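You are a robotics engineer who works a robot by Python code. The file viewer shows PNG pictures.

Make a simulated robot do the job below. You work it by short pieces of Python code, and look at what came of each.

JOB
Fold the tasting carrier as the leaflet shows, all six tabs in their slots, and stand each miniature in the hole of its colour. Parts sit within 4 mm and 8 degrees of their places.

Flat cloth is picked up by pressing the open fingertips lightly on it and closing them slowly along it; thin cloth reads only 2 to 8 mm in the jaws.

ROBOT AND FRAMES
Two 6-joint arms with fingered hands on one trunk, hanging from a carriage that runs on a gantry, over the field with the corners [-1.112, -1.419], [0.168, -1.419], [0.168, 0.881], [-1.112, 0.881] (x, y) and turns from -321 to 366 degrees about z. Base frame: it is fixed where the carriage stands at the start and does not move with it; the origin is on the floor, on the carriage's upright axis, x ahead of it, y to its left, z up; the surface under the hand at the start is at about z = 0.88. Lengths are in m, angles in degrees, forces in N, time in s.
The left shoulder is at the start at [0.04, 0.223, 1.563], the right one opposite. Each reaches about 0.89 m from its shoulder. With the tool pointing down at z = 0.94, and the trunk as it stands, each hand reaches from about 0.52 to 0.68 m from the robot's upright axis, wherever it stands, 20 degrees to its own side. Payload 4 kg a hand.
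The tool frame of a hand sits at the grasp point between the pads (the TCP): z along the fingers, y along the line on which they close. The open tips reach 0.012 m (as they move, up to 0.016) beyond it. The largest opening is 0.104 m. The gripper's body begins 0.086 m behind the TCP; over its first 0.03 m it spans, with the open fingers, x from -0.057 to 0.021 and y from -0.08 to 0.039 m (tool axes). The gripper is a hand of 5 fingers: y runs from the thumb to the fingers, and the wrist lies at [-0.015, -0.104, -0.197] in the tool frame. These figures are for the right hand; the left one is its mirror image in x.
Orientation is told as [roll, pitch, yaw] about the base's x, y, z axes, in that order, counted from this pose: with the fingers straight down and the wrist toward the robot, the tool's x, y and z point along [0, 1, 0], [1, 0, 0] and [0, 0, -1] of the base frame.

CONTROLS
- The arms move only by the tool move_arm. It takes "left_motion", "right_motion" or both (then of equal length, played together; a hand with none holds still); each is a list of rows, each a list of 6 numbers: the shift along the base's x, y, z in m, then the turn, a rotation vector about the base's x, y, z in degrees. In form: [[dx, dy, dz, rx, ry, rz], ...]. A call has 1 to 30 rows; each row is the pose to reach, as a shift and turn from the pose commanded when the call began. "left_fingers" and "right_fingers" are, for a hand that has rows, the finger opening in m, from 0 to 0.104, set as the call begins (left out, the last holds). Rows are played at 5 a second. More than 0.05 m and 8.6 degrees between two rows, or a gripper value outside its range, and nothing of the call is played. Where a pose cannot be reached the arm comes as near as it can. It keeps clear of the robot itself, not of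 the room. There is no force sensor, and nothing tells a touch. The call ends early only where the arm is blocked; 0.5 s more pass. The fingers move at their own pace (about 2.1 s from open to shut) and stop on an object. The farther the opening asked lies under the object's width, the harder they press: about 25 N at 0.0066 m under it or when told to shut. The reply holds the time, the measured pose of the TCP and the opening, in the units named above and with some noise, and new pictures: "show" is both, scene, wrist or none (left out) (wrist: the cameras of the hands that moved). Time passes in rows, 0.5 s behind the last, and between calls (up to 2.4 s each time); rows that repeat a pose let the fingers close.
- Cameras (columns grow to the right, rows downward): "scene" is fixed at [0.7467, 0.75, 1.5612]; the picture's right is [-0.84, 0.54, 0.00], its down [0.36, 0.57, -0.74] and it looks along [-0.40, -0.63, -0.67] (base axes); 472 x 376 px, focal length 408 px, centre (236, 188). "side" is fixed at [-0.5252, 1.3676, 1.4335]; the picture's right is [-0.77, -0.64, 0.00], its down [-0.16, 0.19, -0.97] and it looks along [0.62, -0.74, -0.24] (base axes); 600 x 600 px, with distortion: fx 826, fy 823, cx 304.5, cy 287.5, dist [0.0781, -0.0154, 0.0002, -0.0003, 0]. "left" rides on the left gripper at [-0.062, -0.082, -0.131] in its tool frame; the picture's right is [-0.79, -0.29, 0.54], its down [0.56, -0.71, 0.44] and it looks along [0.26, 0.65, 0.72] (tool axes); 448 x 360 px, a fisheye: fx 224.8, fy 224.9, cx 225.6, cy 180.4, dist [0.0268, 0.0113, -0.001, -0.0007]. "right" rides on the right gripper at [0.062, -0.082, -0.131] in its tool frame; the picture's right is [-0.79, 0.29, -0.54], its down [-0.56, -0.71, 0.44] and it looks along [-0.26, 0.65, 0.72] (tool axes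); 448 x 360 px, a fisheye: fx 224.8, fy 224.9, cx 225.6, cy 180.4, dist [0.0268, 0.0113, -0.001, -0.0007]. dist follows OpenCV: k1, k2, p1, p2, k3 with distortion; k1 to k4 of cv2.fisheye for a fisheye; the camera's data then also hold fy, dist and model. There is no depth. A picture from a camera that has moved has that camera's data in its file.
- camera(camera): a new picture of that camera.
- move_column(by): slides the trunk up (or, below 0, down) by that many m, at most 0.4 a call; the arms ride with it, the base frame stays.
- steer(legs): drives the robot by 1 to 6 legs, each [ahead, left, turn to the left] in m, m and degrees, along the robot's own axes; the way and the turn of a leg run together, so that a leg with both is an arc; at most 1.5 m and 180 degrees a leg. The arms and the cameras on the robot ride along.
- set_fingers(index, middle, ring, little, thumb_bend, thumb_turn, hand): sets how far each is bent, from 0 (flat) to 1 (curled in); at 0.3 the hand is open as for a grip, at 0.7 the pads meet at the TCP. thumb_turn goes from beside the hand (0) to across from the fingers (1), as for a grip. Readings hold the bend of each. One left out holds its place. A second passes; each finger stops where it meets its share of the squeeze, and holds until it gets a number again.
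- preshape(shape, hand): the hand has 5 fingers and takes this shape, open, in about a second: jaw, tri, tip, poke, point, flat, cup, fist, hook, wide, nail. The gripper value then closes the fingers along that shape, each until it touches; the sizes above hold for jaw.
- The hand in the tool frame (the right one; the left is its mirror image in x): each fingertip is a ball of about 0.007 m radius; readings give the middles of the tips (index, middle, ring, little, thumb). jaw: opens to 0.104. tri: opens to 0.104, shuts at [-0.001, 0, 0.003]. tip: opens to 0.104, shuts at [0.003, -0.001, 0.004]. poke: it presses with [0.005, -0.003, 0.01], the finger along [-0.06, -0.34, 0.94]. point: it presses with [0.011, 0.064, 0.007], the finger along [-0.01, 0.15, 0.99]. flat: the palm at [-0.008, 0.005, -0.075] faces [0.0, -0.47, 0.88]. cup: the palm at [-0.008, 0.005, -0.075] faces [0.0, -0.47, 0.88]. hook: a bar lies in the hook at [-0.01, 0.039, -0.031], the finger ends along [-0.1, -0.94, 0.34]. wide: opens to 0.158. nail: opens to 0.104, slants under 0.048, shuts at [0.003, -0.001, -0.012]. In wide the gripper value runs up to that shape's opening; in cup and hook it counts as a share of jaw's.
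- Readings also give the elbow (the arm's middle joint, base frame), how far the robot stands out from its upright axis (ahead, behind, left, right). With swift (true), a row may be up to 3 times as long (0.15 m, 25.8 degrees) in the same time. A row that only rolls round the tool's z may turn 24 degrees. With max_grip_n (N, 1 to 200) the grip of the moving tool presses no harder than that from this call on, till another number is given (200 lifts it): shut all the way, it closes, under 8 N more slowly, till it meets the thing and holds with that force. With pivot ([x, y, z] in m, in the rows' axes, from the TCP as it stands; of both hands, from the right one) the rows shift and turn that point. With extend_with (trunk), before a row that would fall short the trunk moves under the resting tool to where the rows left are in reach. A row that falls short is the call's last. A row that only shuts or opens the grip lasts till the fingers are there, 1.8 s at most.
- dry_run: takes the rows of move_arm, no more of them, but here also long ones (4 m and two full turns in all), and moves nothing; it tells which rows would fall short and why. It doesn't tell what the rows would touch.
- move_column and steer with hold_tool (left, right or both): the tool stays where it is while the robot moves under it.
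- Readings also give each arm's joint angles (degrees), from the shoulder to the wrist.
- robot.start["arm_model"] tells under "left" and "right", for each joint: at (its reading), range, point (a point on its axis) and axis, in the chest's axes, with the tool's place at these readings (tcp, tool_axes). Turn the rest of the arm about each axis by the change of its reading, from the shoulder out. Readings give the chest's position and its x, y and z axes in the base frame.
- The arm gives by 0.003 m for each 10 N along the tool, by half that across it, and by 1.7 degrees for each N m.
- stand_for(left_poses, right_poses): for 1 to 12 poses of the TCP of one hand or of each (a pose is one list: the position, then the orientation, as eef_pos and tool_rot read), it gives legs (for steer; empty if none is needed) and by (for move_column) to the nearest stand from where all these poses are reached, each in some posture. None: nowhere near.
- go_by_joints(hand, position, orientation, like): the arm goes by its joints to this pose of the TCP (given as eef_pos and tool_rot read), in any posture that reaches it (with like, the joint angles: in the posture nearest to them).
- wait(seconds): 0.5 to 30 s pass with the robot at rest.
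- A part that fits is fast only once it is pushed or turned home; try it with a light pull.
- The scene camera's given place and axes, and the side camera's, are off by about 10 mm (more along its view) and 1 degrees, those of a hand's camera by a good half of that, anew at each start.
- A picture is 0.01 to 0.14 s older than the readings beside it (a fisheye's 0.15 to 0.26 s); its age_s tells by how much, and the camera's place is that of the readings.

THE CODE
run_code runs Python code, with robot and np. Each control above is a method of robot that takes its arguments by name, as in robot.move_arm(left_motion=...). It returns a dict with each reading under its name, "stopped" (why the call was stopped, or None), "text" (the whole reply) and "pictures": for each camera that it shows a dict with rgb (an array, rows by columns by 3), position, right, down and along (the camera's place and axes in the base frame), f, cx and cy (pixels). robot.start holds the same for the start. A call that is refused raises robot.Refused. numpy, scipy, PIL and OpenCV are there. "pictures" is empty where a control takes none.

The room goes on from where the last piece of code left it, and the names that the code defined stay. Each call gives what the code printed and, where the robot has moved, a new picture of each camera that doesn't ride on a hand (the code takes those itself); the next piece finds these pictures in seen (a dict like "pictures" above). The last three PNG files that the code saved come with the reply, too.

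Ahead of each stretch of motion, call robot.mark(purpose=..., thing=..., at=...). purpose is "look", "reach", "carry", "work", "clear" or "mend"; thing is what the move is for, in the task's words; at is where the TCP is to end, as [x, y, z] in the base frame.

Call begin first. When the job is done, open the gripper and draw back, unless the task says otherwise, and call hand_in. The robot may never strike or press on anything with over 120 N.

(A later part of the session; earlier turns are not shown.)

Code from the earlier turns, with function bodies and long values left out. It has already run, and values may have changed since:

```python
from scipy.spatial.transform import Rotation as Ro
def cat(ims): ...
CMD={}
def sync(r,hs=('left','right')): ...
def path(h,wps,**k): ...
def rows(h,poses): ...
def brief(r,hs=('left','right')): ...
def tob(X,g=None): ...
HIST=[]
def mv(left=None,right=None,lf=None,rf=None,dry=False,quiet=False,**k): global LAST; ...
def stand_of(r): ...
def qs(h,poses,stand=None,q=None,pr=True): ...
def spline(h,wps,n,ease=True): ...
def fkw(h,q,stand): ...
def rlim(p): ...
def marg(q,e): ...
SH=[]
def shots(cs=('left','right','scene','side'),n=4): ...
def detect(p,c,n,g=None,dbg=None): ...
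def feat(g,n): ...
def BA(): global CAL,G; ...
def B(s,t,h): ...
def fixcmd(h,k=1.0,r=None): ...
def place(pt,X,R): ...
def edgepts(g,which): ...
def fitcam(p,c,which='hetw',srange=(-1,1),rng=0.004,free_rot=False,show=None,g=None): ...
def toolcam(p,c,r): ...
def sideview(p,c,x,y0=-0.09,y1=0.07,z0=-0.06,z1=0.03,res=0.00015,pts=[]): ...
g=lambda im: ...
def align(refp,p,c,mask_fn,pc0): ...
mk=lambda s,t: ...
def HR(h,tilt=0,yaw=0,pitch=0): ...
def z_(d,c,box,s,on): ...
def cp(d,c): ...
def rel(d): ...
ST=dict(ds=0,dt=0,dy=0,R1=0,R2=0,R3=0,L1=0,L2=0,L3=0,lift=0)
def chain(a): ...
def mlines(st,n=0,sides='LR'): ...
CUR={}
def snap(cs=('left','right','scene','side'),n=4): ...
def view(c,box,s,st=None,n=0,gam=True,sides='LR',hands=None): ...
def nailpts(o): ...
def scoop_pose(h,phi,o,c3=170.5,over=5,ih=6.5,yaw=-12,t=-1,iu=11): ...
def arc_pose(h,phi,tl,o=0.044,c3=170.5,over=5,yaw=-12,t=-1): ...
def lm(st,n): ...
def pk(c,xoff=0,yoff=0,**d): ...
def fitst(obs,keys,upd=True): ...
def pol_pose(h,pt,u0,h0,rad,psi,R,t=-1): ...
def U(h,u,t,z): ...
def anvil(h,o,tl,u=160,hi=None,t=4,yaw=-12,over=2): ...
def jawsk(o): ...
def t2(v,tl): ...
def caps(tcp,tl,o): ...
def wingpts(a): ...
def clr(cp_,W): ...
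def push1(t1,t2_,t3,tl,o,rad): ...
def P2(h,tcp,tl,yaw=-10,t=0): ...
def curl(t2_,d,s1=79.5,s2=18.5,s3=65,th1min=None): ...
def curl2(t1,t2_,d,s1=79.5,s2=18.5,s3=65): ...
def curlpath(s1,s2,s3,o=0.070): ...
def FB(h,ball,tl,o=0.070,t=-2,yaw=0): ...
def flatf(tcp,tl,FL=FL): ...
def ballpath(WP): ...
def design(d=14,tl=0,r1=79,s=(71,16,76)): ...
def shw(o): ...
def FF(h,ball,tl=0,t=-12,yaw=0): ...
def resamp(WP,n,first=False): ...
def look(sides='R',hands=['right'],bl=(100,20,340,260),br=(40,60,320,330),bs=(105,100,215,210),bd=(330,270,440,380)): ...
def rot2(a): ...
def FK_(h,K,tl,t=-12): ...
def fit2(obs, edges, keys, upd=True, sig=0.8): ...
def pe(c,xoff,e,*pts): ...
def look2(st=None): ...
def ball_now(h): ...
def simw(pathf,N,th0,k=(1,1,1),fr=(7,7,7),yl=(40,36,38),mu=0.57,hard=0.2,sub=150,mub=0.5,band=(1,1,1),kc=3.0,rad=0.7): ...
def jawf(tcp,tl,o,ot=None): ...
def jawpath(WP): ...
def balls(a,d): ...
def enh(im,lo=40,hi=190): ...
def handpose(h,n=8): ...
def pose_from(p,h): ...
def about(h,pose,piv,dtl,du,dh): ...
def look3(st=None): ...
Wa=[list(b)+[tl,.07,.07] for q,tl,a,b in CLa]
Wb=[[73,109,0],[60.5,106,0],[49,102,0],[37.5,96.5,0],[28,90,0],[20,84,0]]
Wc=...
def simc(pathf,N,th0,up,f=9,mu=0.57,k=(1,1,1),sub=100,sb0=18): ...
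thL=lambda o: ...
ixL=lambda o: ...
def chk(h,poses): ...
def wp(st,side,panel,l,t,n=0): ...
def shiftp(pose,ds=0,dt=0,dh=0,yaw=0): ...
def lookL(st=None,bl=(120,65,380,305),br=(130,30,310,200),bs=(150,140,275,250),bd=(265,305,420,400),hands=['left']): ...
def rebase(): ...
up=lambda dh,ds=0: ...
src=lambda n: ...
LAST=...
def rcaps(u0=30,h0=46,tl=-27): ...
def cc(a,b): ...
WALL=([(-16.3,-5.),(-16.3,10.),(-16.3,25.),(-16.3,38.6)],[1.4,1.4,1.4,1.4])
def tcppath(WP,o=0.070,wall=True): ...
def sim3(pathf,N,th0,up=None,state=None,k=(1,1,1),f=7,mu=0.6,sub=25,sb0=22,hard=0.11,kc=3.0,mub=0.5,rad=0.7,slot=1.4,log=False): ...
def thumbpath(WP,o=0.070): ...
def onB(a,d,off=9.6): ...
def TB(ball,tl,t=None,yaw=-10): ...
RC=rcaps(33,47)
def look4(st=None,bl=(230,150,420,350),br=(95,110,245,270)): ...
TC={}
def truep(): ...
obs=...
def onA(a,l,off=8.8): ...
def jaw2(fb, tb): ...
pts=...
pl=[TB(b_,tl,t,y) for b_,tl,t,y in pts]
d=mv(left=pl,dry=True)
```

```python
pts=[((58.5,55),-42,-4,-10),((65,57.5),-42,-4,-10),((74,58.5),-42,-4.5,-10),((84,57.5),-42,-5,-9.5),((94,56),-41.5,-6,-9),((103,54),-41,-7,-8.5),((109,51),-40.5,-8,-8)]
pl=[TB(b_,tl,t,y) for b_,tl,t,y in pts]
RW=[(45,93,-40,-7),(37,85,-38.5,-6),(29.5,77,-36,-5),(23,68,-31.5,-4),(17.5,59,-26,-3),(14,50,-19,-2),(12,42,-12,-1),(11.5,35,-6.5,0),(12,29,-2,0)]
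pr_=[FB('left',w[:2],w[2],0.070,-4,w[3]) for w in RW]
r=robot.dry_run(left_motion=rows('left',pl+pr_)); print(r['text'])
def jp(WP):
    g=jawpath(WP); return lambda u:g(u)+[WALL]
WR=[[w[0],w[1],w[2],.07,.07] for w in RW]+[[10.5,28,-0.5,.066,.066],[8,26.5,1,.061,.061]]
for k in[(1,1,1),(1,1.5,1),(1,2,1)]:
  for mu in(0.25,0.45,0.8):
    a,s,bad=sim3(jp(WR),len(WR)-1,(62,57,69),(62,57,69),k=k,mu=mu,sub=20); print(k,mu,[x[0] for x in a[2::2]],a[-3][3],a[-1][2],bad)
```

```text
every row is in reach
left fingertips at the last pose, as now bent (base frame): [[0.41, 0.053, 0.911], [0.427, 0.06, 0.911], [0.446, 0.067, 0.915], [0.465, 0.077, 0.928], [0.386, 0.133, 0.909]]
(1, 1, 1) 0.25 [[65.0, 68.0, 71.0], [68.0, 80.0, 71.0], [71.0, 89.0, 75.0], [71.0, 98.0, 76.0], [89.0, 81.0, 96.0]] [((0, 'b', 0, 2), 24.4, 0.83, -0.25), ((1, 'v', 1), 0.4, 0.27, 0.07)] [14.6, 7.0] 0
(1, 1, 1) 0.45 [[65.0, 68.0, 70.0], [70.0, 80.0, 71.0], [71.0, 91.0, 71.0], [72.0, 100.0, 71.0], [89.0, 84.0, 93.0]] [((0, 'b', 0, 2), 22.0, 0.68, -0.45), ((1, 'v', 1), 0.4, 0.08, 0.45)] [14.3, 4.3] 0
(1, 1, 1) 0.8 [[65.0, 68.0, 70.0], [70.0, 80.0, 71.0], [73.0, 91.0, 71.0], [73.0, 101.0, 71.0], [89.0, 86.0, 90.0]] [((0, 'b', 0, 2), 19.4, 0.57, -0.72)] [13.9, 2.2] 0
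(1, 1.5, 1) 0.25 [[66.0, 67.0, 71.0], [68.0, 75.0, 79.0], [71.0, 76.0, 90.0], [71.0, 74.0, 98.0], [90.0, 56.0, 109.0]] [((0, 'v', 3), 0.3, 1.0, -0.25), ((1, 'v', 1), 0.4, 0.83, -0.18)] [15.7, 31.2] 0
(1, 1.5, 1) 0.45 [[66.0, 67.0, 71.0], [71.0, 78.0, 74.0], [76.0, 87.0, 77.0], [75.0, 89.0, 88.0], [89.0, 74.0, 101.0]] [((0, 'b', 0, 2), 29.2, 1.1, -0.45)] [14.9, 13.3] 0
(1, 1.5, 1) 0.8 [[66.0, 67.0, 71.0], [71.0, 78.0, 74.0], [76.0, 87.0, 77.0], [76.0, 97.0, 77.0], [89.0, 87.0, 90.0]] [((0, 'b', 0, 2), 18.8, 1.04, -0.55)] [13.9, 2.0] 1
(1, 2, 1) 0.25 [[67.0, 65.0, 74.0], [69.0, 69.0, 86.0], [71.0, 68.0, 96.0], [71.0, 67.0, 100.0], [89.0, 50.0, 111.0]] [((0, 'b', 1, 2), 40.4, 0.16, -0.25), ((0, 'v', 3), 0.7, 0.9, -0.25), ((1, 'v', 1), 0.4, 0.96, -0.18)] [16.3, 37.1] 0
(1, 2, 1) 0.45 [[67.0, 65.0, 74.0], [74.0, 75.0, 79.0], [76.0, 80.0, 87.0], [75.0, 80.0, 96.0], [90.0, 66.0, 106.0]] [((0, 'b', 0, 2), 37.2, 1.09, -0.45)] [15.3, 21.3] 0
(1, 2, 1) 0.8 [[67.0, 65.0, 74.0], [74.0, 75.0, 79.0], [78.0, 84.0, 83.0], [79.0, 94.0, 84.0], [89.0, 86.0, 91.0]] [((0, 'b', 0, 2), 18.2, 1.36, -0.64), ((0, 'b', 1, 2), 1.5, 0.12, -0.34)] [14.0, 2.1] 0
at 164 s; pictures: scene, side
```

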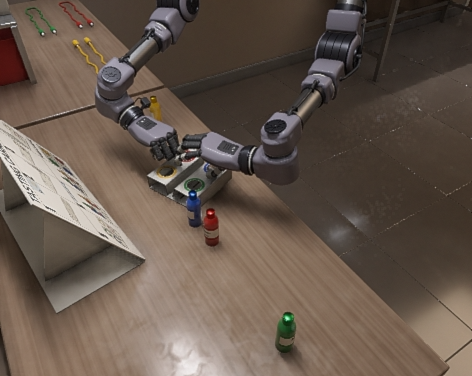

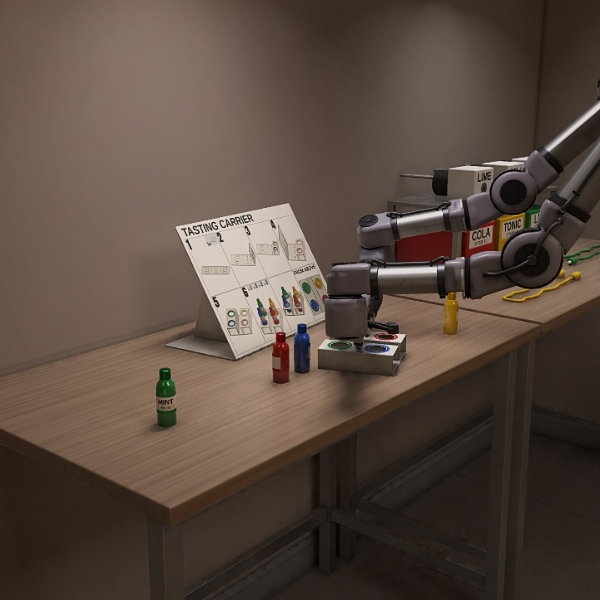

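```python
def design(S,ds_,o,l=30,tmin=-41):
    out=[]
    for a,d_ in zip(S,ds_):
        fb=balls(a,d_); g=np.array(jawsk(o)[2][0])-np.array(jawsk(o)[0][0]); D=np.linalg.norm(g)
        hth=onA(a,l)[1]; tl=max(tmin,-np.degrees(np.arcsin(np.clip((fb[1]-hth)/D,-1,1)))-1.1)
        out.append([fb[0],fb[1],tl,o,o])
    return out
S=[(62,55,69),(66,60,69),(71,64,70),(76,69,71),(79,75,73),(81,81,75),(82,87,77),(82,93,79)]
for d0,d1,o in[(8,12,.064),(8,12,.067),(12,15,.064),(12,15,.067),(5,14,.066)]:
    WR=design(S,np.linspace(d0,d1,len(S)),o); e=WR[-1]
    WR+= [[e[0]-1,e[1]-0.5,e[2]+0.5,(o+.061)/2,(o+.061)/2],[7.8,e[1]-1,e[2]+1,.060,.060]]
    print(d0,d1,o,np.round(np.array(WR)[:,:3],0).tolist())
    for k,mu in[((1,1,1),0.8),((1,1.5,1),0.45),((1,2,1),0.45),((1,2,1),0.3)]:
        a,s,bad=sim3(jp(WR),len(WR)-1,(62,57,69),(62,57,69),k=k,mu=mu,sub=16); print('   ',k,mu,[x[0] for x in a[3::2]],[(i[0][:2],)+i[1:] for i in a[-1][3]],a[-1][2],bad)
for k,mu in[((1,2,1),0.45),((1,2,1),0.6),((1,1.5,1),0.45),((1,1,1),0.25),((1,1.5,1),0.3)]:
    b,_,b2=sim3(jawpath(Wa),len(Wa)-1,(79.5,18.5,65),(79.5,19.5,65),k=k,mu=mu)
    c,_,b3=sim3(ballpath(Wb),len(Wb)-1,(71,16,76),(80,20.5,77),k=k,mu=mu)
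    d,_,b4=sim3(jawpath(Wc),len(Wc)-1,(81.6,76.6,77),(81.6,76.6,77),k=k,mu=mu)
    print(k,mu,b[-1][0],c[-1][:2],d[-1][:2])
print('real (105,43,107) | (93.5,34.7,81.5) K(35.7,84.1) | (93,75,106) K(15,50)')
```

```text
8 12 0.064 [[58.0, 93.0, -41.0], [46.0, 88.0, -41.0], [34.0, 81.0, -41.0], [23.0, 72.0, -38.0], [16.0, 61.0, -28.0], [12.0, 51.0, -20.0], [10.0, 42.0, -12.0], [10.0, 34.0, -6.0], [9.0, 34.0, -6.0], [8.0, 33.0, -5.0]]
    (1, 1, 1) 0.8 [[80.0, 63.0, 82.0], [83.0, 79.0, 80.0], [81.0, 94.0, 76.0], [89.0, 86.0, 87.0]] [((0, 'b'), 11.0, 2.97, 0.22), ((0, 'v'), 0.6, 2.78, -0.09), ((1, 'b'), 29.4, 5.07, -0.05), ((1, 'v'), 0.5, 2.56, -0.17)] [11.1, 1.8] 0
    (1, 1.5, 1) 0.45 [[80.0, 65.0, 78.0], [83.0, 81.0, 76.0], [81.0, 93.0, 77.0], [89.0, 85.0, 88.0]] [((0, 'b'), 12.0, 2.83, 0.13), ((0, 'v'), 0.7, 3.16, -0.08), ((1, 'b'), 29.4, 5.03, -0.05), ((1, 'v'), 0.5, 2.51, -0.18)] [11.5, 2.7] 0
    (1, 2, 1) 0.45 [[80.0, 66.0, 74.0], [84.0, 82.0, 73.0], [83.0, 94.0, 74.0], [90.0, 87.0, 86.0]] [((0, 'b'), 10.1, 3.11, 0.1), ((0, 'v'), 0.6, 2.75, -0.07), ((1, 'b'), 29.3, 4.82, -0.07), ((1, 'v'), 0.5, 2.23, -0.24)] [10.9, 0.8] 0
    (1, 2, 1) 0.3 [[80.0, 65.0, 77.0], [83.0, 80.0, 77.0], [81.0, 82.0, 91.0], [89.0, 74.0, 99.0]] [((0, 'b'), 23.7, 0.71, -0.3), ((0, 'b'), 6.9, 3.91, -0.08), ((0, 'v'), 1.3, 1.57, -0.27), ((1, 'b'), 29.4, 5.07, -0.05), ((1, 'v'), 0.5, 2.57, -0.11)] [13.6, 14.2] 0
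8 12 0.067 [[58.0, 93.0, -41.0], [46.0, 88.0, -41.0], [34.0, 81.0, -41.0], [23.0, 72.0, -36.0], [16.0, 61.0, -27.0], [12.0, 51.0, -19.0], [10.0, 42.0, -12.0], [10.0, 34.0, -6.0], [9.0, 34.0, -6.0], [8.0, 33.0, -5.0]]
    (1, 1, 1) 0.8 [[75.0, 68.0, 72.0], [78.0, 82.0, 71.0], [78.0, 95.0, 71.0], [89.0, 83.0, 91.0]] [((0, 'b'), 14.4, 2.55, 0.2), ((0, 'v'), 0.9, 3.42, -0.1), ((1, 'b'), 29.6, 5.13, -0.04), ((1, 'v'), 0.5, 2.77, -0.05)] [12.0, 5.2] 0
    (1, 1.5, 1) 0.45 [[76.0, 68.0, 71.0], [79.0, 82.0, 71.0], [78.0, 92.0, 76.0], [89.0, 81.0, 93.0]] [((0, 'b'), 16.2, 2.36, 0.11), ((0, 'v'), 1.0, 3.79, -0.03), ((1, 'b'), 29.6, 5.08, -0.05), ((1, 'v'), 0.5, 2.7, -0.11)] [12.3, 6.9] 0
    (1, 2, 1) 0.45 [[78.0, 69.0, 70.0], [84.0, 82.0, 71.0], [83.0, 96.0, 71.0], [90.0, 87.0, 86.0]] [((0, 'b'), 10.0, 3.14, 0.11), ((0, 'v'), 0.6, 2.65, -0.08), ((1, 'b'), 29.6, 4.75, -0.08), ((1, 'v'), 0.4, 2.26, -0.27)] [10.8, 0.7] 0
    (1, 2, 1) 0.3 [[76.0, 68.0, 71.0], [78.0, 74.0, 83.0], [77.0, 74.0, 97.0], [91.0, 60.0, 108.0]] [((0, 'b'), 36.7, 1.1, 0.27), ((0, 'b'), 20.1, 0.28, -0.05), ((1, 'b'), 29.4, 3.12, -0.11), ((1, 'v'), 0.4, 0.04, -0.3)] [14.7, 26.6] 0
12 15 0.064 [[54.0, 93.0, -41.0], [42.0, 87.0, -41.0], [31.0, 80.0, -41.0], [20.0, 70.0, -36.0], [14.0, 59.0, -26.0], [10.0, 49.0, -17.0], [9.0, 39.0, -10.0], [10.0, 31.0, -4.0], [9.0, 31.0, -4.0], [8.0, 30.0, -3.0]]
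    (1, 1, 1) 0.8 [[83.0, 68.0, 70.0], [85.0, 84.0, 68.0], [83.0, 97.0, 67.0], [89.0, 90.0, 74.0]] [((0, 'b'), 11.0, 7.37, -0.39), ((0, 'v'), 0.6, 1.0, -0.4), ((1, 'b'), 29.3, 5.02, -0.05), ((1, 'v'), 0.5, 3.86, -0.07), (('base', -1), 0.0, 5.2, 0.03)] [4.8, -0.8] 1
    (1, 1.5, 1) 0.45 [[82.0, 62.0, 84.0], [85.0, 79.0, 82.0], [83.0, 90.0, 83.0], [90.0, 84.0, 92.0]] [((0, 'b'), 15.7, 2.36, 0.08), ((0, 'v'), 1.0, 3.69, 0.04), ((1, 'b'), 29.2, 4.38, -0.08), ((1, 'v'), 0.5, 2.98, -0.16)] [13.2, 3.7] 0
    (1, 2, 1) 0.45 [[82.0, 63.0, 83.0], [85.0, 79.0, 82.0], [83.0, 84.0, 90.0], [89.0, 78.0, 98.0]] [((0, 'b'), 22.4, 0.84, -0.45), ((0, 'b'), 5.7, 4.08, -0.03), ((0, 'v'), 1.2, 1.78, -0.27), ((1, 'b'), 29.2, 4.6, -0.07), ((1, 'v'), 0.5, 3.29, -0.15)] [14.1, 10.3] 0
    (1, 2, 1) 0.3 [[82.0, 63.0, 83.0], [85.0, 78.0, 83.0], [83.0, 79.0, 95.0], [90.0, 72.0, 102.0]] [((0, 'b'), 27.6, 0.37, -0.3), ((0, 'b'), 10.9, 3.14, -0.12), ((0, 'v'), 1.4, 0.41, -0.3), ((1, 'b'), 29.1, 3.43, -0.11), ((1, 'v'), 0.5, 1.68, -0.26)] [14.6, 15.4] 1
12 15 0.067 [[54.0, 93.0, -41.0], [42.0, 87.0, -41.0], [31.0, 80.0, -41.0], [20.0, 70.0, -34.0], [14.0, 59.0, -25.0], [10.0, 49.0, -17.0], [9.0, 39.0, -10.0], [10.0, 31.0, -4.0], [9.0, 31.0, -3.0], [8.0, 30.0, -3.0]]
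    (1, 1, 1) 0.8 [[78.0, 66.0, 75.0], [80.0, 81.0, 74.0], [79.0, 95.0, 74.0], [89.0, 84.0, 92.0]] [((0, 'b'), 15.9, 2.36, 0.19), ((0, 'v'), 1.0, 3.52, 0.01), ((1, 'b'), 29.3, 4.46, -0.07), ((1, 'v'), 0.5, 3.14, -0.05)] [13.1, 3.9] 0
    (1, 1.5, 1) 0.45 [[78.0, 67.0, 73.0], [80.0, 81.0, 72.0], [79.0, 91.0, 80.0], [89.0, 81.0, 95.0]] [((0, 'b'), 19.7, 1.38, -0.01), ((0, 'b'), 3.0, 4.24, -0.03), ((0, 'v'), 1.1, 1.96, -0.23), ((1, 'b'), 29.4, 5.14, -0.06), ((1, 'v'), 0.5, 4.07, -0.03)] [13.6, 7.6] 0
    (1, 2, 1) 0.45 [[79.0, 68.0, 71.0], [83.0, 82.0, 72.0], [82.0, 85.0, 88.0], [89.0, 77.0, 98.0]] [((0, 'b'), 23.0, 0.79, -0.45), ((0, 'b'), 6.2, 3.96, -0.06), ((0, 'v'), 1.2, 1.62, -0.24), ((1, 'b'), 29.3, 4.43, -0.08), ((1, 'v'), 0.5, 3.11, -0.16)] [14.2, 10.8] 0
    (1, 2, 1) 0.3 [[78.0, 67.0, 73.0], [79.0, 74.0, 84.0], [79.0, 74.0, 97.0], [91.0, 61.0, 108.0]] [((0, 'b'), 37.5, 1.13, 0.23), ((0, 'b'), 20.9, 0.17, -0.06), ((1, 'b'), 29.2, 2.45, -0.15), ((1, 'v'), 0.5, 0.39, -0.3)] [15.0, 24.8] 0
5 14 0.066 [[61.0, 93.0, -41.0], [48.0, 89.0, -41.0], [36.0, 82.0, -41.0], [24.0, 72.0, -37.0], [16.0, 62.0, -27.0], [12.0, 51.0, -19.0], [10.0, 41.0, -11.0], [10.0, 32.0, -5.0], [9.0, 32.0, -4.0], [8.0, 31.0, -4.0]]
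    (1, 1, 1) 0.8 [[76.0, 67.0, 74.0], [80.0, 81.0, 72.0], [80.0, 95.0, 73.0], [89.0, 85.0, 90.0]] [((0, 'b'), 13.6, 2.61, 0.21), ((0, 'v'), 0.8, 3.2, -0.1), ((1, 'b'), 29.4, 4.64, -0.06), ((1, 'v'), 0.5, 2.94, -0.08)] [12.5, 2.5] 0
    (1, 1.5, 1) 0.45 [[77.0, 68.0, 71.0], [80.0, 82.0, 71.0], [80.0, 94.0, 75.0], [89.0, 84.0, 91.0]] [((0, 'b'), 14.8, 2.46, 0.11), ((0, 'v'), 0.9, 3.52, -0.1), ((1, 'b'), 29.4, 4.59, -0.07), ((1, 'v'), 0.5, 2.88, -0.1)] [12.8, 3.8] 0
    (1, 2, 1) 0.45 [[79.0, 69.0, 70.0], [84.0, 83.0, 70.0], [83.0, 93.0, 77.0], [90.0, 86.0, 89.0]] [((0, 'b'), 13.2, 2.64, 0.05), ((0, 'v'), 0.8, 3.38, -0.09), ((1, 'b'), 29.4, 4.45, -0.08), ((1, 'v'), 0.5, 2.69, -0.22)] [12.6, 2.2] 0
    (1, 2, 1) 0.3 [[77.0, 67.0, 72.0], [80.0, 77.0, 80.0], [80.0, 76.0, 96.0], [91.0, 65.0, 106.0]] [((0, 'b'), 33.1, 0.63, 0.05), ((0, 'b'), 16.4, 1.49, -0.07), ((1, 'b'), 29.2, 2.93, -0.13), ((1, 'v'), 0.5, 0.6, -0.3)] [14.6, 21.5] 0
(1, 2, 1) 0.45 [87.0, 22.0, 80.0] ([91.0, 36.0, 85.0], [38.4, 84.8]) ([88.0, 86.0, 100.0], [17.7, 44.8])
(1, 2, 1) 0.6 [99.0, 62.0, 102.0] ([91.0, 36.0, 85.0], [38.4, 84.8]) ([88.0, 86.0, 100.0], [17.7, 44.8])
(1, 1.5, 1) 0.45 [93.0, 74.0, 87.0] ([90.0, 39.0, 82.0], [38.5, 84.2]) ([88.0, 86.0, 100.0], [17.7, 44.7])
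(1, 1, 1) 0.25 [87.0, 82.0, 76.0] ([88.0, 41.0, 77.0], [38.7, 83.5]) ([88.0, 86.0, 100.0], [17.8, 44.7])
(1, 1.5, 1) 0.3 [92.0, 73.0, 88.0] ([90.0, 39.0, 82.0], [38.5, 84.2]) ([88.0, 86.0, 100.0], [17.7, 44.7])
real (105,43,107) | (93.5,34.7,81.5) K(35.7,84.1) | (93,75,106) K(15,50)
at 164 s; pictures: none, as the robot has not moved
```

```python
pts=[((58.5,55),-42,-4,-10),((65.5,57.5),-42,-4,-10),((76,58.8),-42,-4.5,-10),((87,58),-41.5,-5,-10),((98,56.5),-41,-6,-10),((109,54.5),-40.5,-7,-10),((117,52),-40,-8,-10)]
pl=[TB(b_,tl,t,y) for b_,tl,t,y in pts]
nx=[FB('left',(58,96),-40,0.064,-4,-10),FB('left',(52,90),-40,0.064,-4,-9),FB('left',(40,84),-40,0.064,-4,-8),FB('left',(30,78),-39,0.064,-4,-6)]
d=robot.dry_run(left_motion=rows('left',pl+nx)); print(d['text'])
if 'every row' in d['text']:
    robot.mark(purpose='reach',thing='left wing: thumb behind its outer wall, fingers over its end panel',at=[float(v) for v in pl[-1][0]])
    r=mv(left=pl); brief(r,['right'])
    ST.update(L1=62,L2=57,L3=69)
    snap(n=8)
    a=view('side',(300,305,420,390),7.5,ST,hands=['left']); b=view('scene',(140,130,255,220),7.5,ST,hands=['left']); cat([a,b]).save('a.png')
    c=view('right',(95,60,265,250),4.7,ST); e=view('left',(190,110,420,350),3.75,ST); cat([c,e]).save('b.png')
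```

```text
every row is in reach
left fingertips at the last pose, as now bent (base frame): [[0.407, 0.069, 0.961], [0.423, 0.078, 0.961], [0.44, 0.089, 0.965], [0.455, 0.108, 0.975], [0.383, 0.13, 0.91]]
t 166.5 stopped None chest [-0.0449, -0.2154, 1.4518]
  ! left joints allow a turn about the tool's z of: [30.0, -130.0]
left stz [86.9 -2.  80.5] err [-2.2  0.5 -0.6] [-0.1  0.1  0.1] open 0.0698 jaw [0.43, 0.44, 0.43, 0.43, 0.44, 0.99] q [25.5, 13.4, 0.0, 58.6, 89.6, -84.6, -94.0]
   tips [[50.9, -5.3, 105.0], [54.6, 14.2, 104.5], [60.4, 33.0, 107.2], [72.5, 53.5, 116.8], [117.9, -7.7, 50.1]]
t 166.5 stopped None chest [-0.0449, -0.2154, 1.4518]
  ! left joints allow a turn about the tool's z of: [30.0, -130.0]
right stz [-37.5   5.2  47.7] err [0.4 1.2 2.6] [0.5 0.1 0.1] open 0.0 poke [0.71, 0.93, 0.95, 0.96, 1.0, 1.0] q [38.8, -9.2, 0.0, 38.6, 58.6, -79.3, -98.4]
   tips [[-37.4, -0.1, 44.0], [-62.8, 15.4, 87.7], [-69.2, 31.7, 93.1], [-76.2, 47.1, 98.8], [-59.4, -1.2, 83.0]]
at 167 s; pictures: scene, side, a.png, b.png
```

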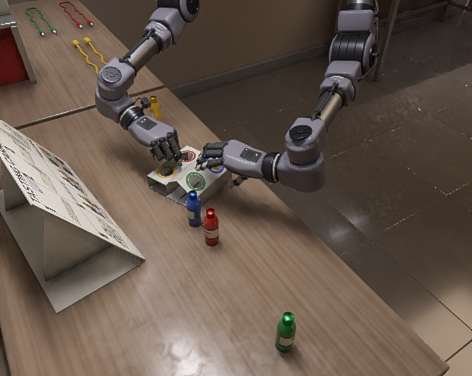

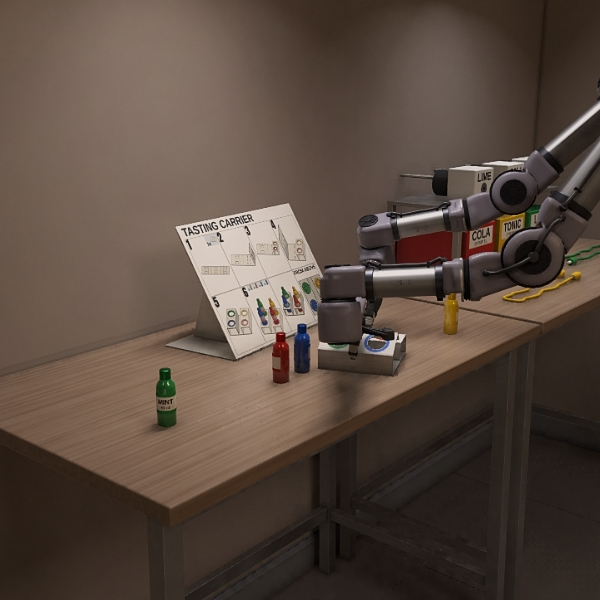

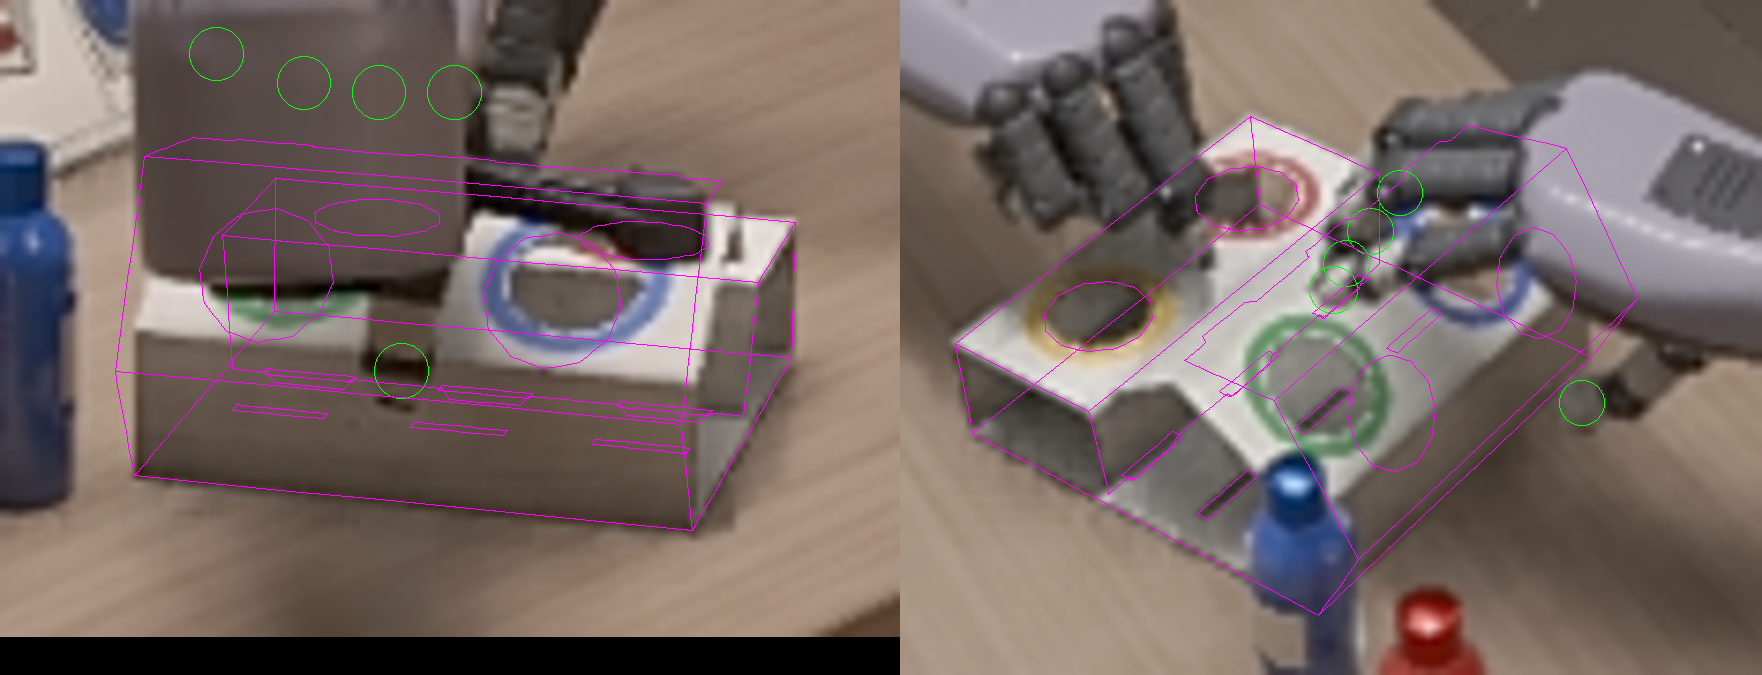

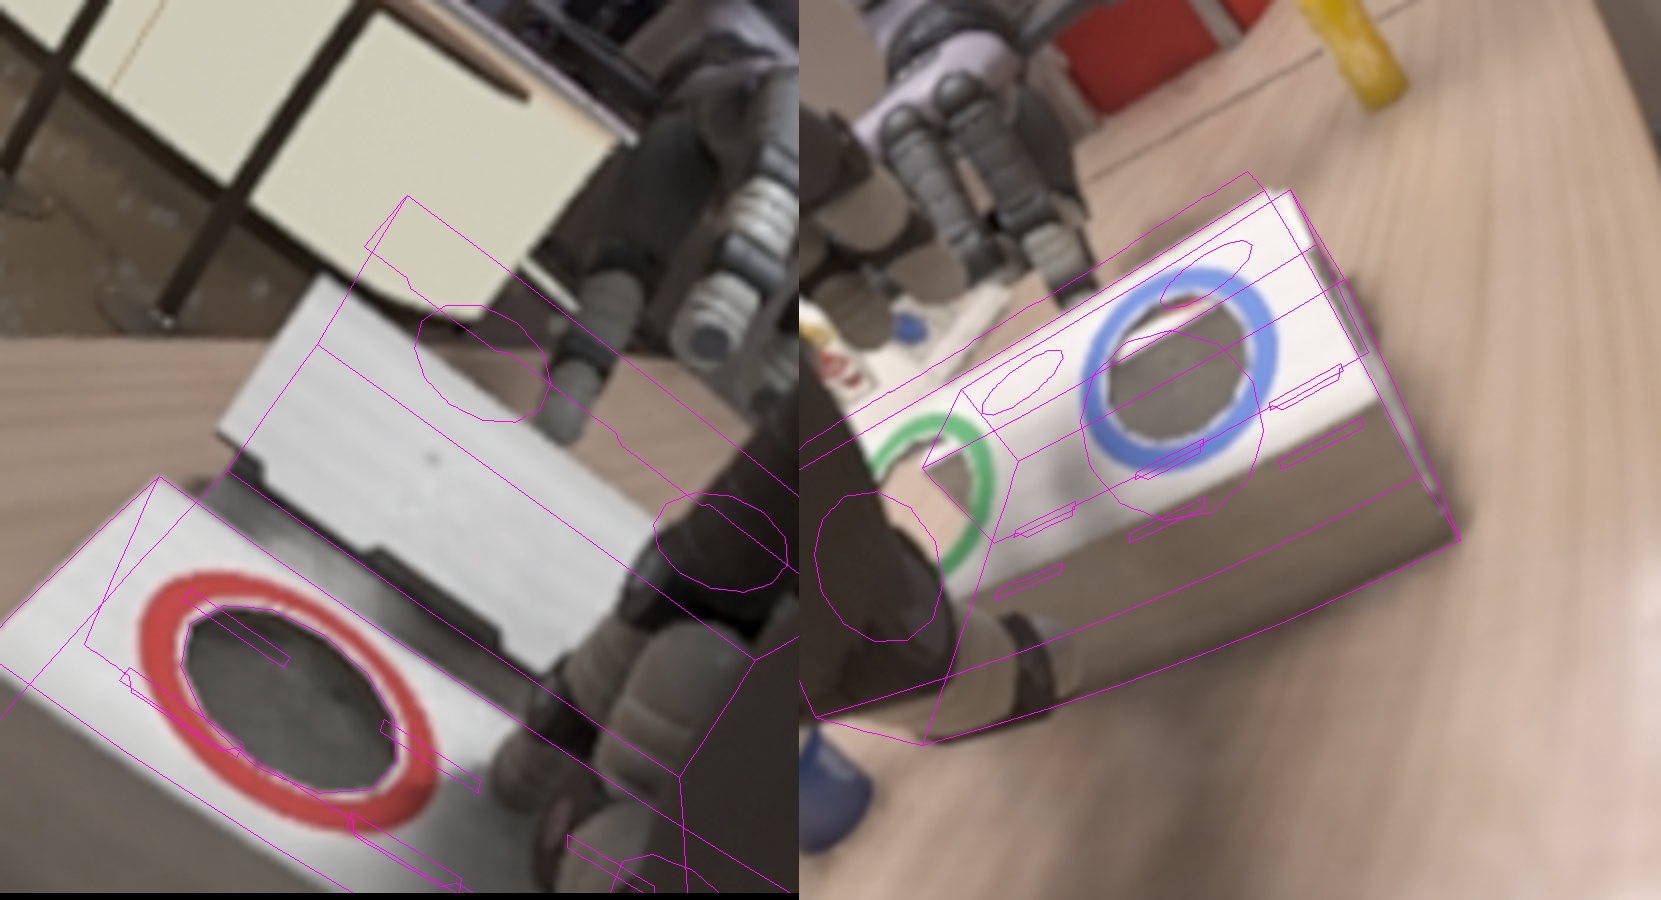

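```python
snap(n=8)
a=view('side',(310,325,415,385),16,None); a.save('a.png')
b=view('scene',(140,145,240,215),13,None); b.save('b.png')
c=view('right',(95,110,245,270),5.625,None); d=view('left',(210,140,390,320),5,None); cat([c,d]).save('c.png')
```

```text
at 167 s; pictures: a.png, b.png, c.png
```

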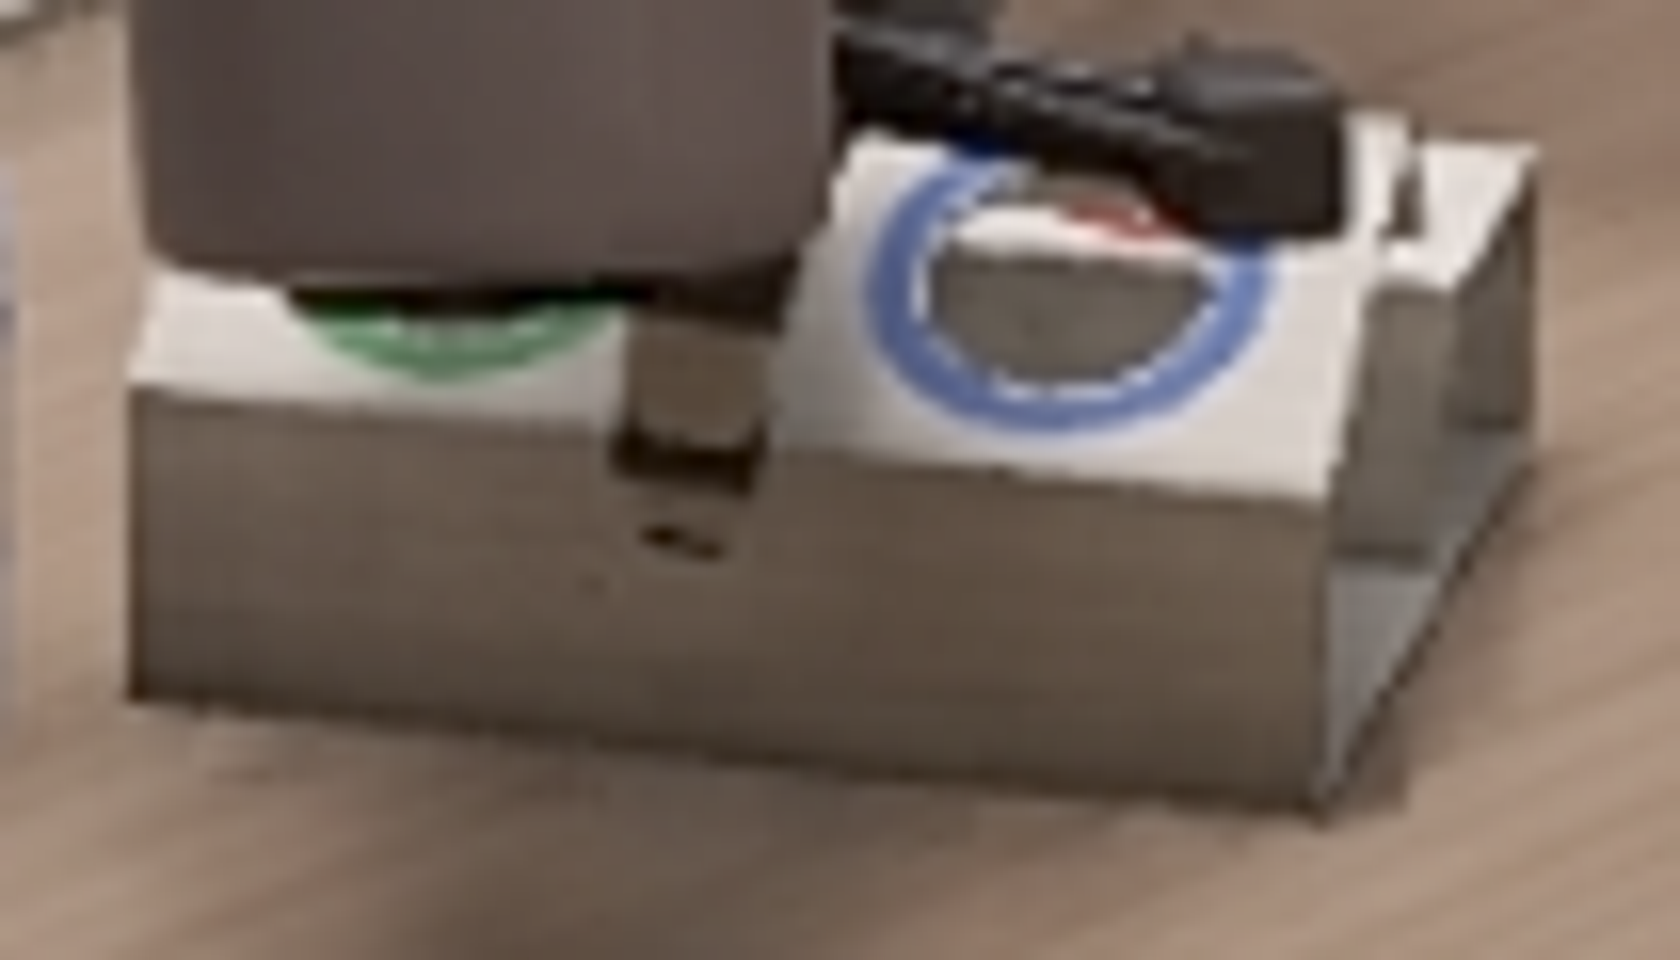

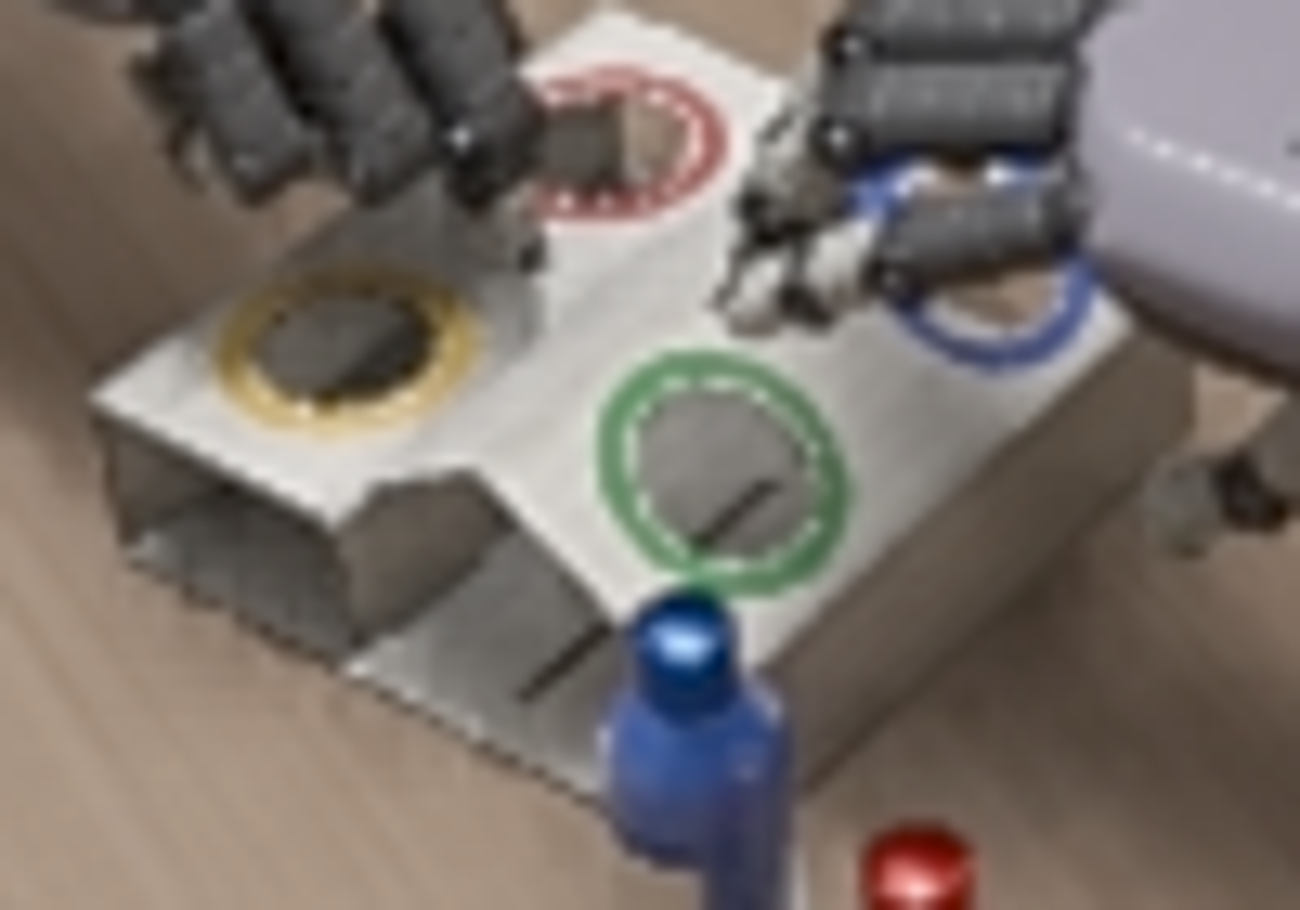

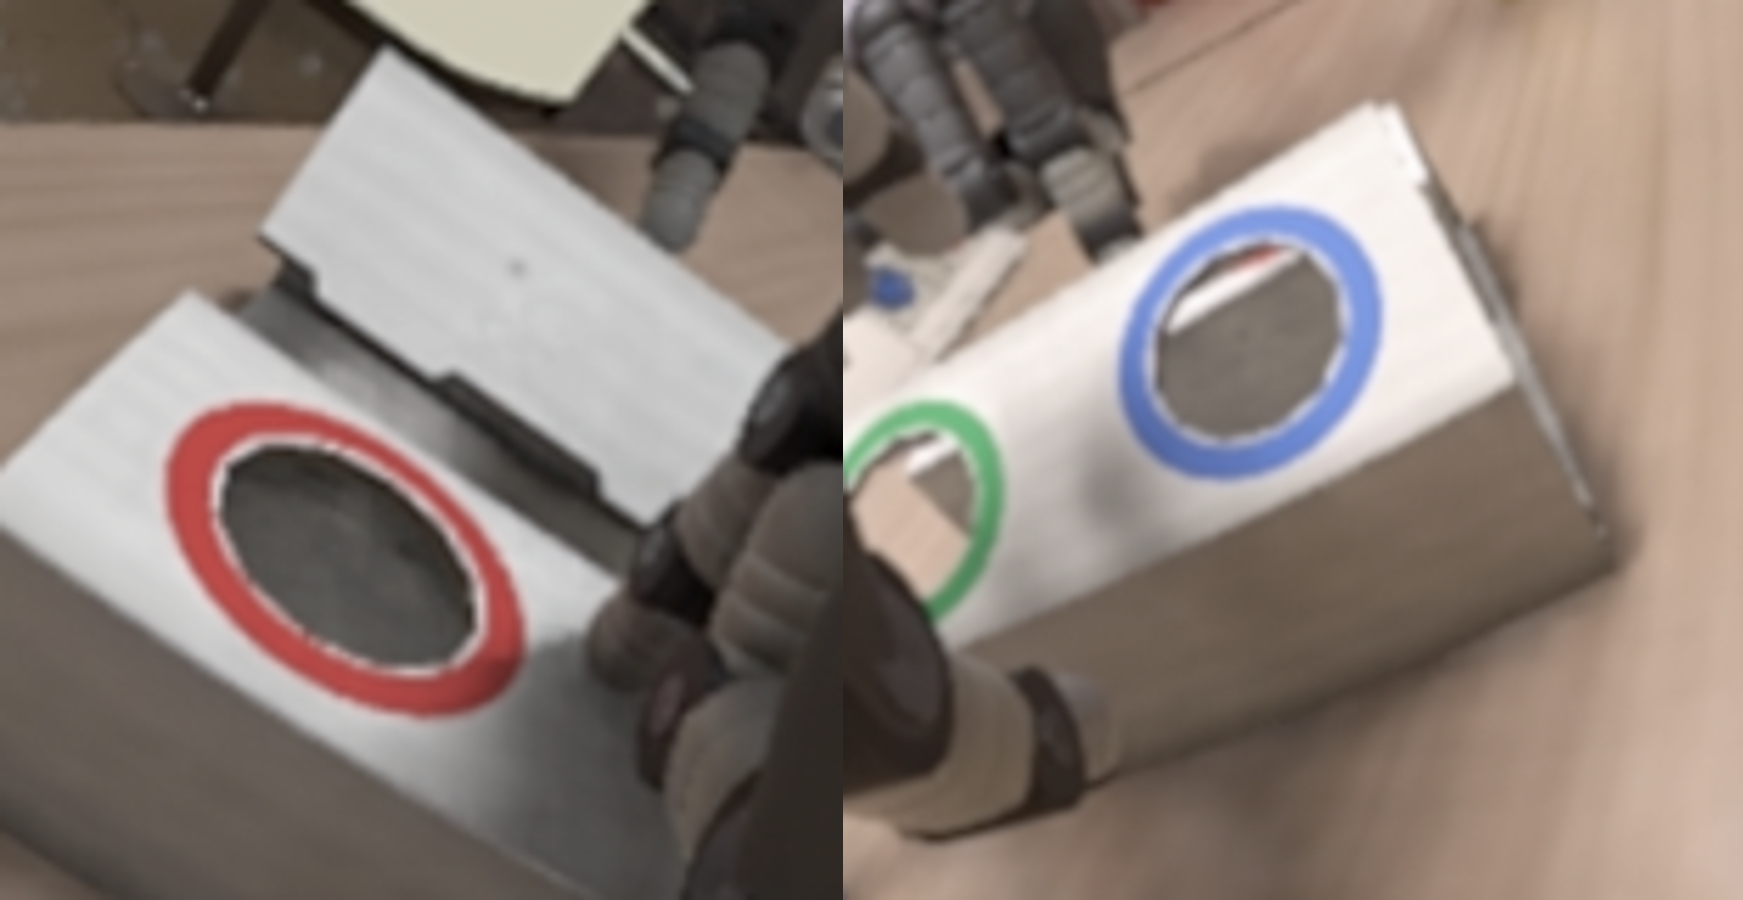

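```python
obs=pk('side',c3_L_N_o=(1406,120),c2_L_N_o=(1325,498),c2_L_F_o=(130,380),h_L_N_o=(1068,282),c1_L_F_o=(130,700),c1_L_N_o=(1318,812),c2_R_N_o=(1540,148),c3_R_N_o=(1450,290),e_L_N_m=(1422,238))
obs+=pk('scene',h_R_F_o=(345,346),c2_R_F_o=(90,398),c3_R_F_o=(338,522),h_L_F_o=(724,473),c3_L_F_o=(472,466),c1_L_N_o=(1195,425),e_L_F_m=(372,487),c2_R_N_o=(610,2),s_L_F_i=(568,660))
obs+=pk('right',h_R_N_o=(348,556),c3_R_N_o=(192,290),c3_L_N_o=(388,45),e_L_N_o=(261,232),t_L_N_o=(368,335))
obs+=pk('left',843,c2_L_N_o=(1514,382),h_L_N_o=(1250,340),c3_L_N_o=(1372,102),h_L_F_o=(895,530),c2_R_N_o=(1393,102))
obs=[o for o in obs if not(o[0]=='left' and o[1]=='h_L_F_o')]
fit2(obs,[],['ds','dt','dy','L1','L2','L3']); brief(LAST)
def jp(WP):
    g=jawpath(WP); return lambda u:g(u)+[WALL]
for d0,d1 in[(12,14),(14,17)]:
    S=[(90,55,69),(90,62,70),(89.5,69,72),(89,75,75),(88.5,80,79)]
    WR=design(S,np.linspace(d0,d1-1,len(S)),0.070); e=balls((90,84,95),d1)
    WR+=[[ (WR[-1][0]+e[0])/2,(WR[-1][1]+e[1])/2-1,-3,.066,.066],[e[0]+0.3,e[1],1,.061,.061]]
    print(d0,d1,np.round(np.array(WR)[:,:3],1).tolist())
    for k,mu in[((30,1,1),0.6),((30,1.5,1),0.45),((30,2,1),0.45),((1,1,1),0.6),((1,1.5,1),0.45),((1,2,1),0.45)]:
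        a,s,bad=sim3(jp(WR),len(WR)-1,(90,57,69),(90,57,69),k=k,mu=mu,sub=16); print('   ',k,mu,[x[0] for x in a[2::2]],[(i[0][:2],)+i[1:] for i in a[-1][3]],a[-1][2],bad)
```

```text
{'ds': (-0.4, 0.5), 'dt': (-0.0, 0.3), 'dy': (-0.0, 0.2), 'L1': (91.5, 1.1), 'L2': (54.8, 1.5), 'L3': (70.8, 1.7)} rms 0.55 [ 0.7  0.1 -0.1  0.2 -0.5 -0.6] edge res []
L [[74.0, -1.4], [73.0, 38.6], [24.7, 70.7], [-8.5, 45.6]]
t 166.5 stopped None chest [-0.0449, -0.2154, 1.4518]
  ! left joints allow a turn about the tool's z of: [30.0, -130.0]
left stz [86.9 -2.  80.5] err [-2.2  0.5 -0.6] [-0.1  0.1  0.1] open 0.0698 jaw [0.43, 0.44, 0.43, 0.43, 0.44, 0.99] q [25.5, 13.4, 0.0, 58.6, 89.6, -84.6, -94.0]
   tips [[50.9, -5.3, 105.0], [54.6, 14.2, 104.5], [60.4, 33.0, 107.2], [72.5, 53.5, 116.8], [117.9, -7.7, 50.1]]
right stz [-37.5   5.2  47.7] err [0.4 1.2 2.6] [0.5 0.1 0.1] open 0.0 poke [0.71, 0.93, 0.95, 0.96, 1.0, 1.0] q [38.8, -9.2, 0.0, 38.6, 58.6, -79.3, -98.4]
   tips [[-37.4, -0.1, 44.0], [-62.8, 15.4, 87.7], [-69.2, 31.7, 93.1], [-76.2, 47.1, 98.8], [-59.4, -1.2, 83.0]]
12 14 [[11.8, 72.1, -32.4], [8.1, 63.9, -26.0], [6.0, 55.6, -19.9], [5.2, 48.0, -14.6], [5.5, 41.4, -10.0], [6.6, 35.1, -3.0], [8.0, 30.8, 1.0]]
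    (30, 1, 1) 0.6 [[90.0, 69.0, 70.0], [89.0, 81.0, 74.0], [89.0, 89.0, 83.0]] [((0, 'b'), 11.4, 3.77, -0.22), ((1, 'b'), 35.3, 2.28, -0.23), ((1, 'v'), 0.2, 1.88, -0.27), (('base', -1), 0.0, 1.03, 0.22)] [10.2, -0.2] 0
    (30, 1.5, 1) 0.45 [[90.0, 69.0, 71.0], [90.0, 80.0, 76.0], [89.0, 88.0, 85.0]] [((0, 'b'), 11.4, 3.36, -0.26), ((0, 'v'), 0.6, 0.11, -0.45), ((1, 'b'), 35.2, 1.62, -0.23), ((1, 'v'), 0.2, 1.14, -0.27), (('base', -1), 0.0, 0.59, 0.25)] [11.5, -0.1] 0
    (30, 2, 1) 0.45 [[90.0, 68.0, 71.0], [90.0, 80.0, 78.0], [89.0, 88.0, 87.0]] [((0, 'b'), 11.3, 3.16, -0.26), ((0, 'v'), 0.6, 0.63, -0.32), ((1, 'b'), 35.2, 1.19, -0.2), ((1, 'v'), 0.2, 0.64, -0.25), (('base', -1), 0.0, 0.23, 0.45)] [12.2, -0.0] 0
    (1, 1, 1) 0.6 [[90.0, 69.0, 70.0], [88.0, 83.0, 71.0], [89.0, 89.0, 80.0]] [((0, 'b'), 11.2, 5.06, -0.21), ((1, 'b'), 35.3, 2.2, -0.44), ((1, 'v'), 0.2, 1.79, -0.49), (('base', -1), 0.0, 1.81, 0.25)] [8.5, -0.3] 0
    (1, 1.5, 1) 0.45 [[91.0, 69.0, 71.0], [89.0, 82.0, 74.0], [89.0, 89.0, 82.0]] [((0, 'b'), 11.2, 4.91, -0.3), ((1, 'b'), 35.2, 1.83, -0.36), ((1, 'v'), 0.2, 1.37, -0.41), (('base', -1), 0.0, 1.71, 0.26)] [9.2, -0.3] 0
    (1, 2, 1) 0.45 [[91.0, 68.0, 72.0], [90.0, 80.0, 78.0], [89.0, 88.0, 83.0]] [((0, 'b'), 11.2, 4.6, -0.41), ((0, 'v'), 0.6, 0.26, -0.45), ((1, 'b'), 35.2, 1.44, -0.3), ((1, 'v'), 0.2, 0.93, -0.35), (('base', -1), 0.0, 1.65, 0.23)] [10.0, -0.3] 0
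14 17 [[10.2, 71.0, -31.5], [6.4, 62.4, -24.9], [4.4, 53.6, -18.6], [3.8, 45.6, -12.9], [4.3, 38.6, -8.1], [6.0, 32.2, -3.0], [7.9, 27.8, 1.0]]
    (30, 1, 1) 0.6 [[90.0, 69.0, 70.0], [89.0, 82.0, 75.0], [89.0, 89.0, 83.0]] [((0, 'b'), 14.0, 5.24, -0.47), ((0, 'v'), 0.8, 0.24, -0.6), ((1, 'b'), 32.2, 2.02, -0.22), ((1, 'v'), 0.4, 2.58, -0.25), (('base', -1), 0.0, 2.98, 0.24)] [10.1, -0.5] 0
    (30, 1.5, 1) 0.45 [[90.0, 69.0, 71.0], [90.0, 81.0, 77.0], [89.0, 88.0, 85.0]] [((0, 'b'), 14.1, 4.43, -0.45), ((0, 'v'), 0.8, 0.89, -0.45), ((1, 'b'), 32.2, 1.54, -0.18), ((1, 'v'), 0.4, 1.99, -0.21), (('base', -1), 0.0, 2.16, 0.27)] [11.4, -0.4] 0
    (30, 2, 1) 0.45 [[90.0, 69.0, 71.0], [90.0, 80.0, 78.0], [89.0, 88.0, 86.0]] [((0, 'b'), 14.1, 4.1, -0.45), ((0, 'v'), 0.8, 1.23, -0.45), ((1, 'b'), 32.2, 1.29, -0.21), ((1, 'v'), 0.4, 1.68, -0.21), (('base', -1), 0.0, 1.69, 0.31)] [12.0, -0.3] 0
    (1, 1, 1) 0.6 [[91.0, 69.0, 70.0], [89.0, 83.0, 71.0], [89.0, 90.0, 77.0]] [((0, 'b'), 13.6, 7.77, -0.37), ((1, 'b'), 32.3, 2.42, -0.29), ((1, 'v'), 0.4, 3.08, -0.42), (('base', -1), 0.0, 4.37, 0.26)] [6.8, -0.7] 0
    (1, 1.5, 1) 0.45 [[91.0, 69.0, 71.0], [90.0, 81.0, 75.0], [89.0, 90.0, 79.0]] [((0, 'b'), 13.7, 7.35, -0.45), ((0, 'v'), 0.7, 0.14, -0.45), ((1, 'b'), 32.2, 2.0, -0.28), ((1, 'v'), 0.4, 2.56, -0.34), (('base', -1), 0.0, 4.18, 0.27)] [7.7, -0.7] 0
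    (1, 2, 1) 0.45 [[92.0, 68.0, 73.0], [91.0, 80.0, 79.0], [89.0, 89.0, 83.0]] [((0, 'b'), 14.0, 5.53, -0.45), ((0, 'v'), 0.8, 0.92, -0.45), ((1, 'b'), 32.2, 1.48, -0.23), ((1, 'v'), 0.4, 1.92, -0.26), (('base', -1), 0.0, 2.6, 0.35)] [10.3, -0.4] 0
at 167 s; pictures: none, as the robot has not moved
```

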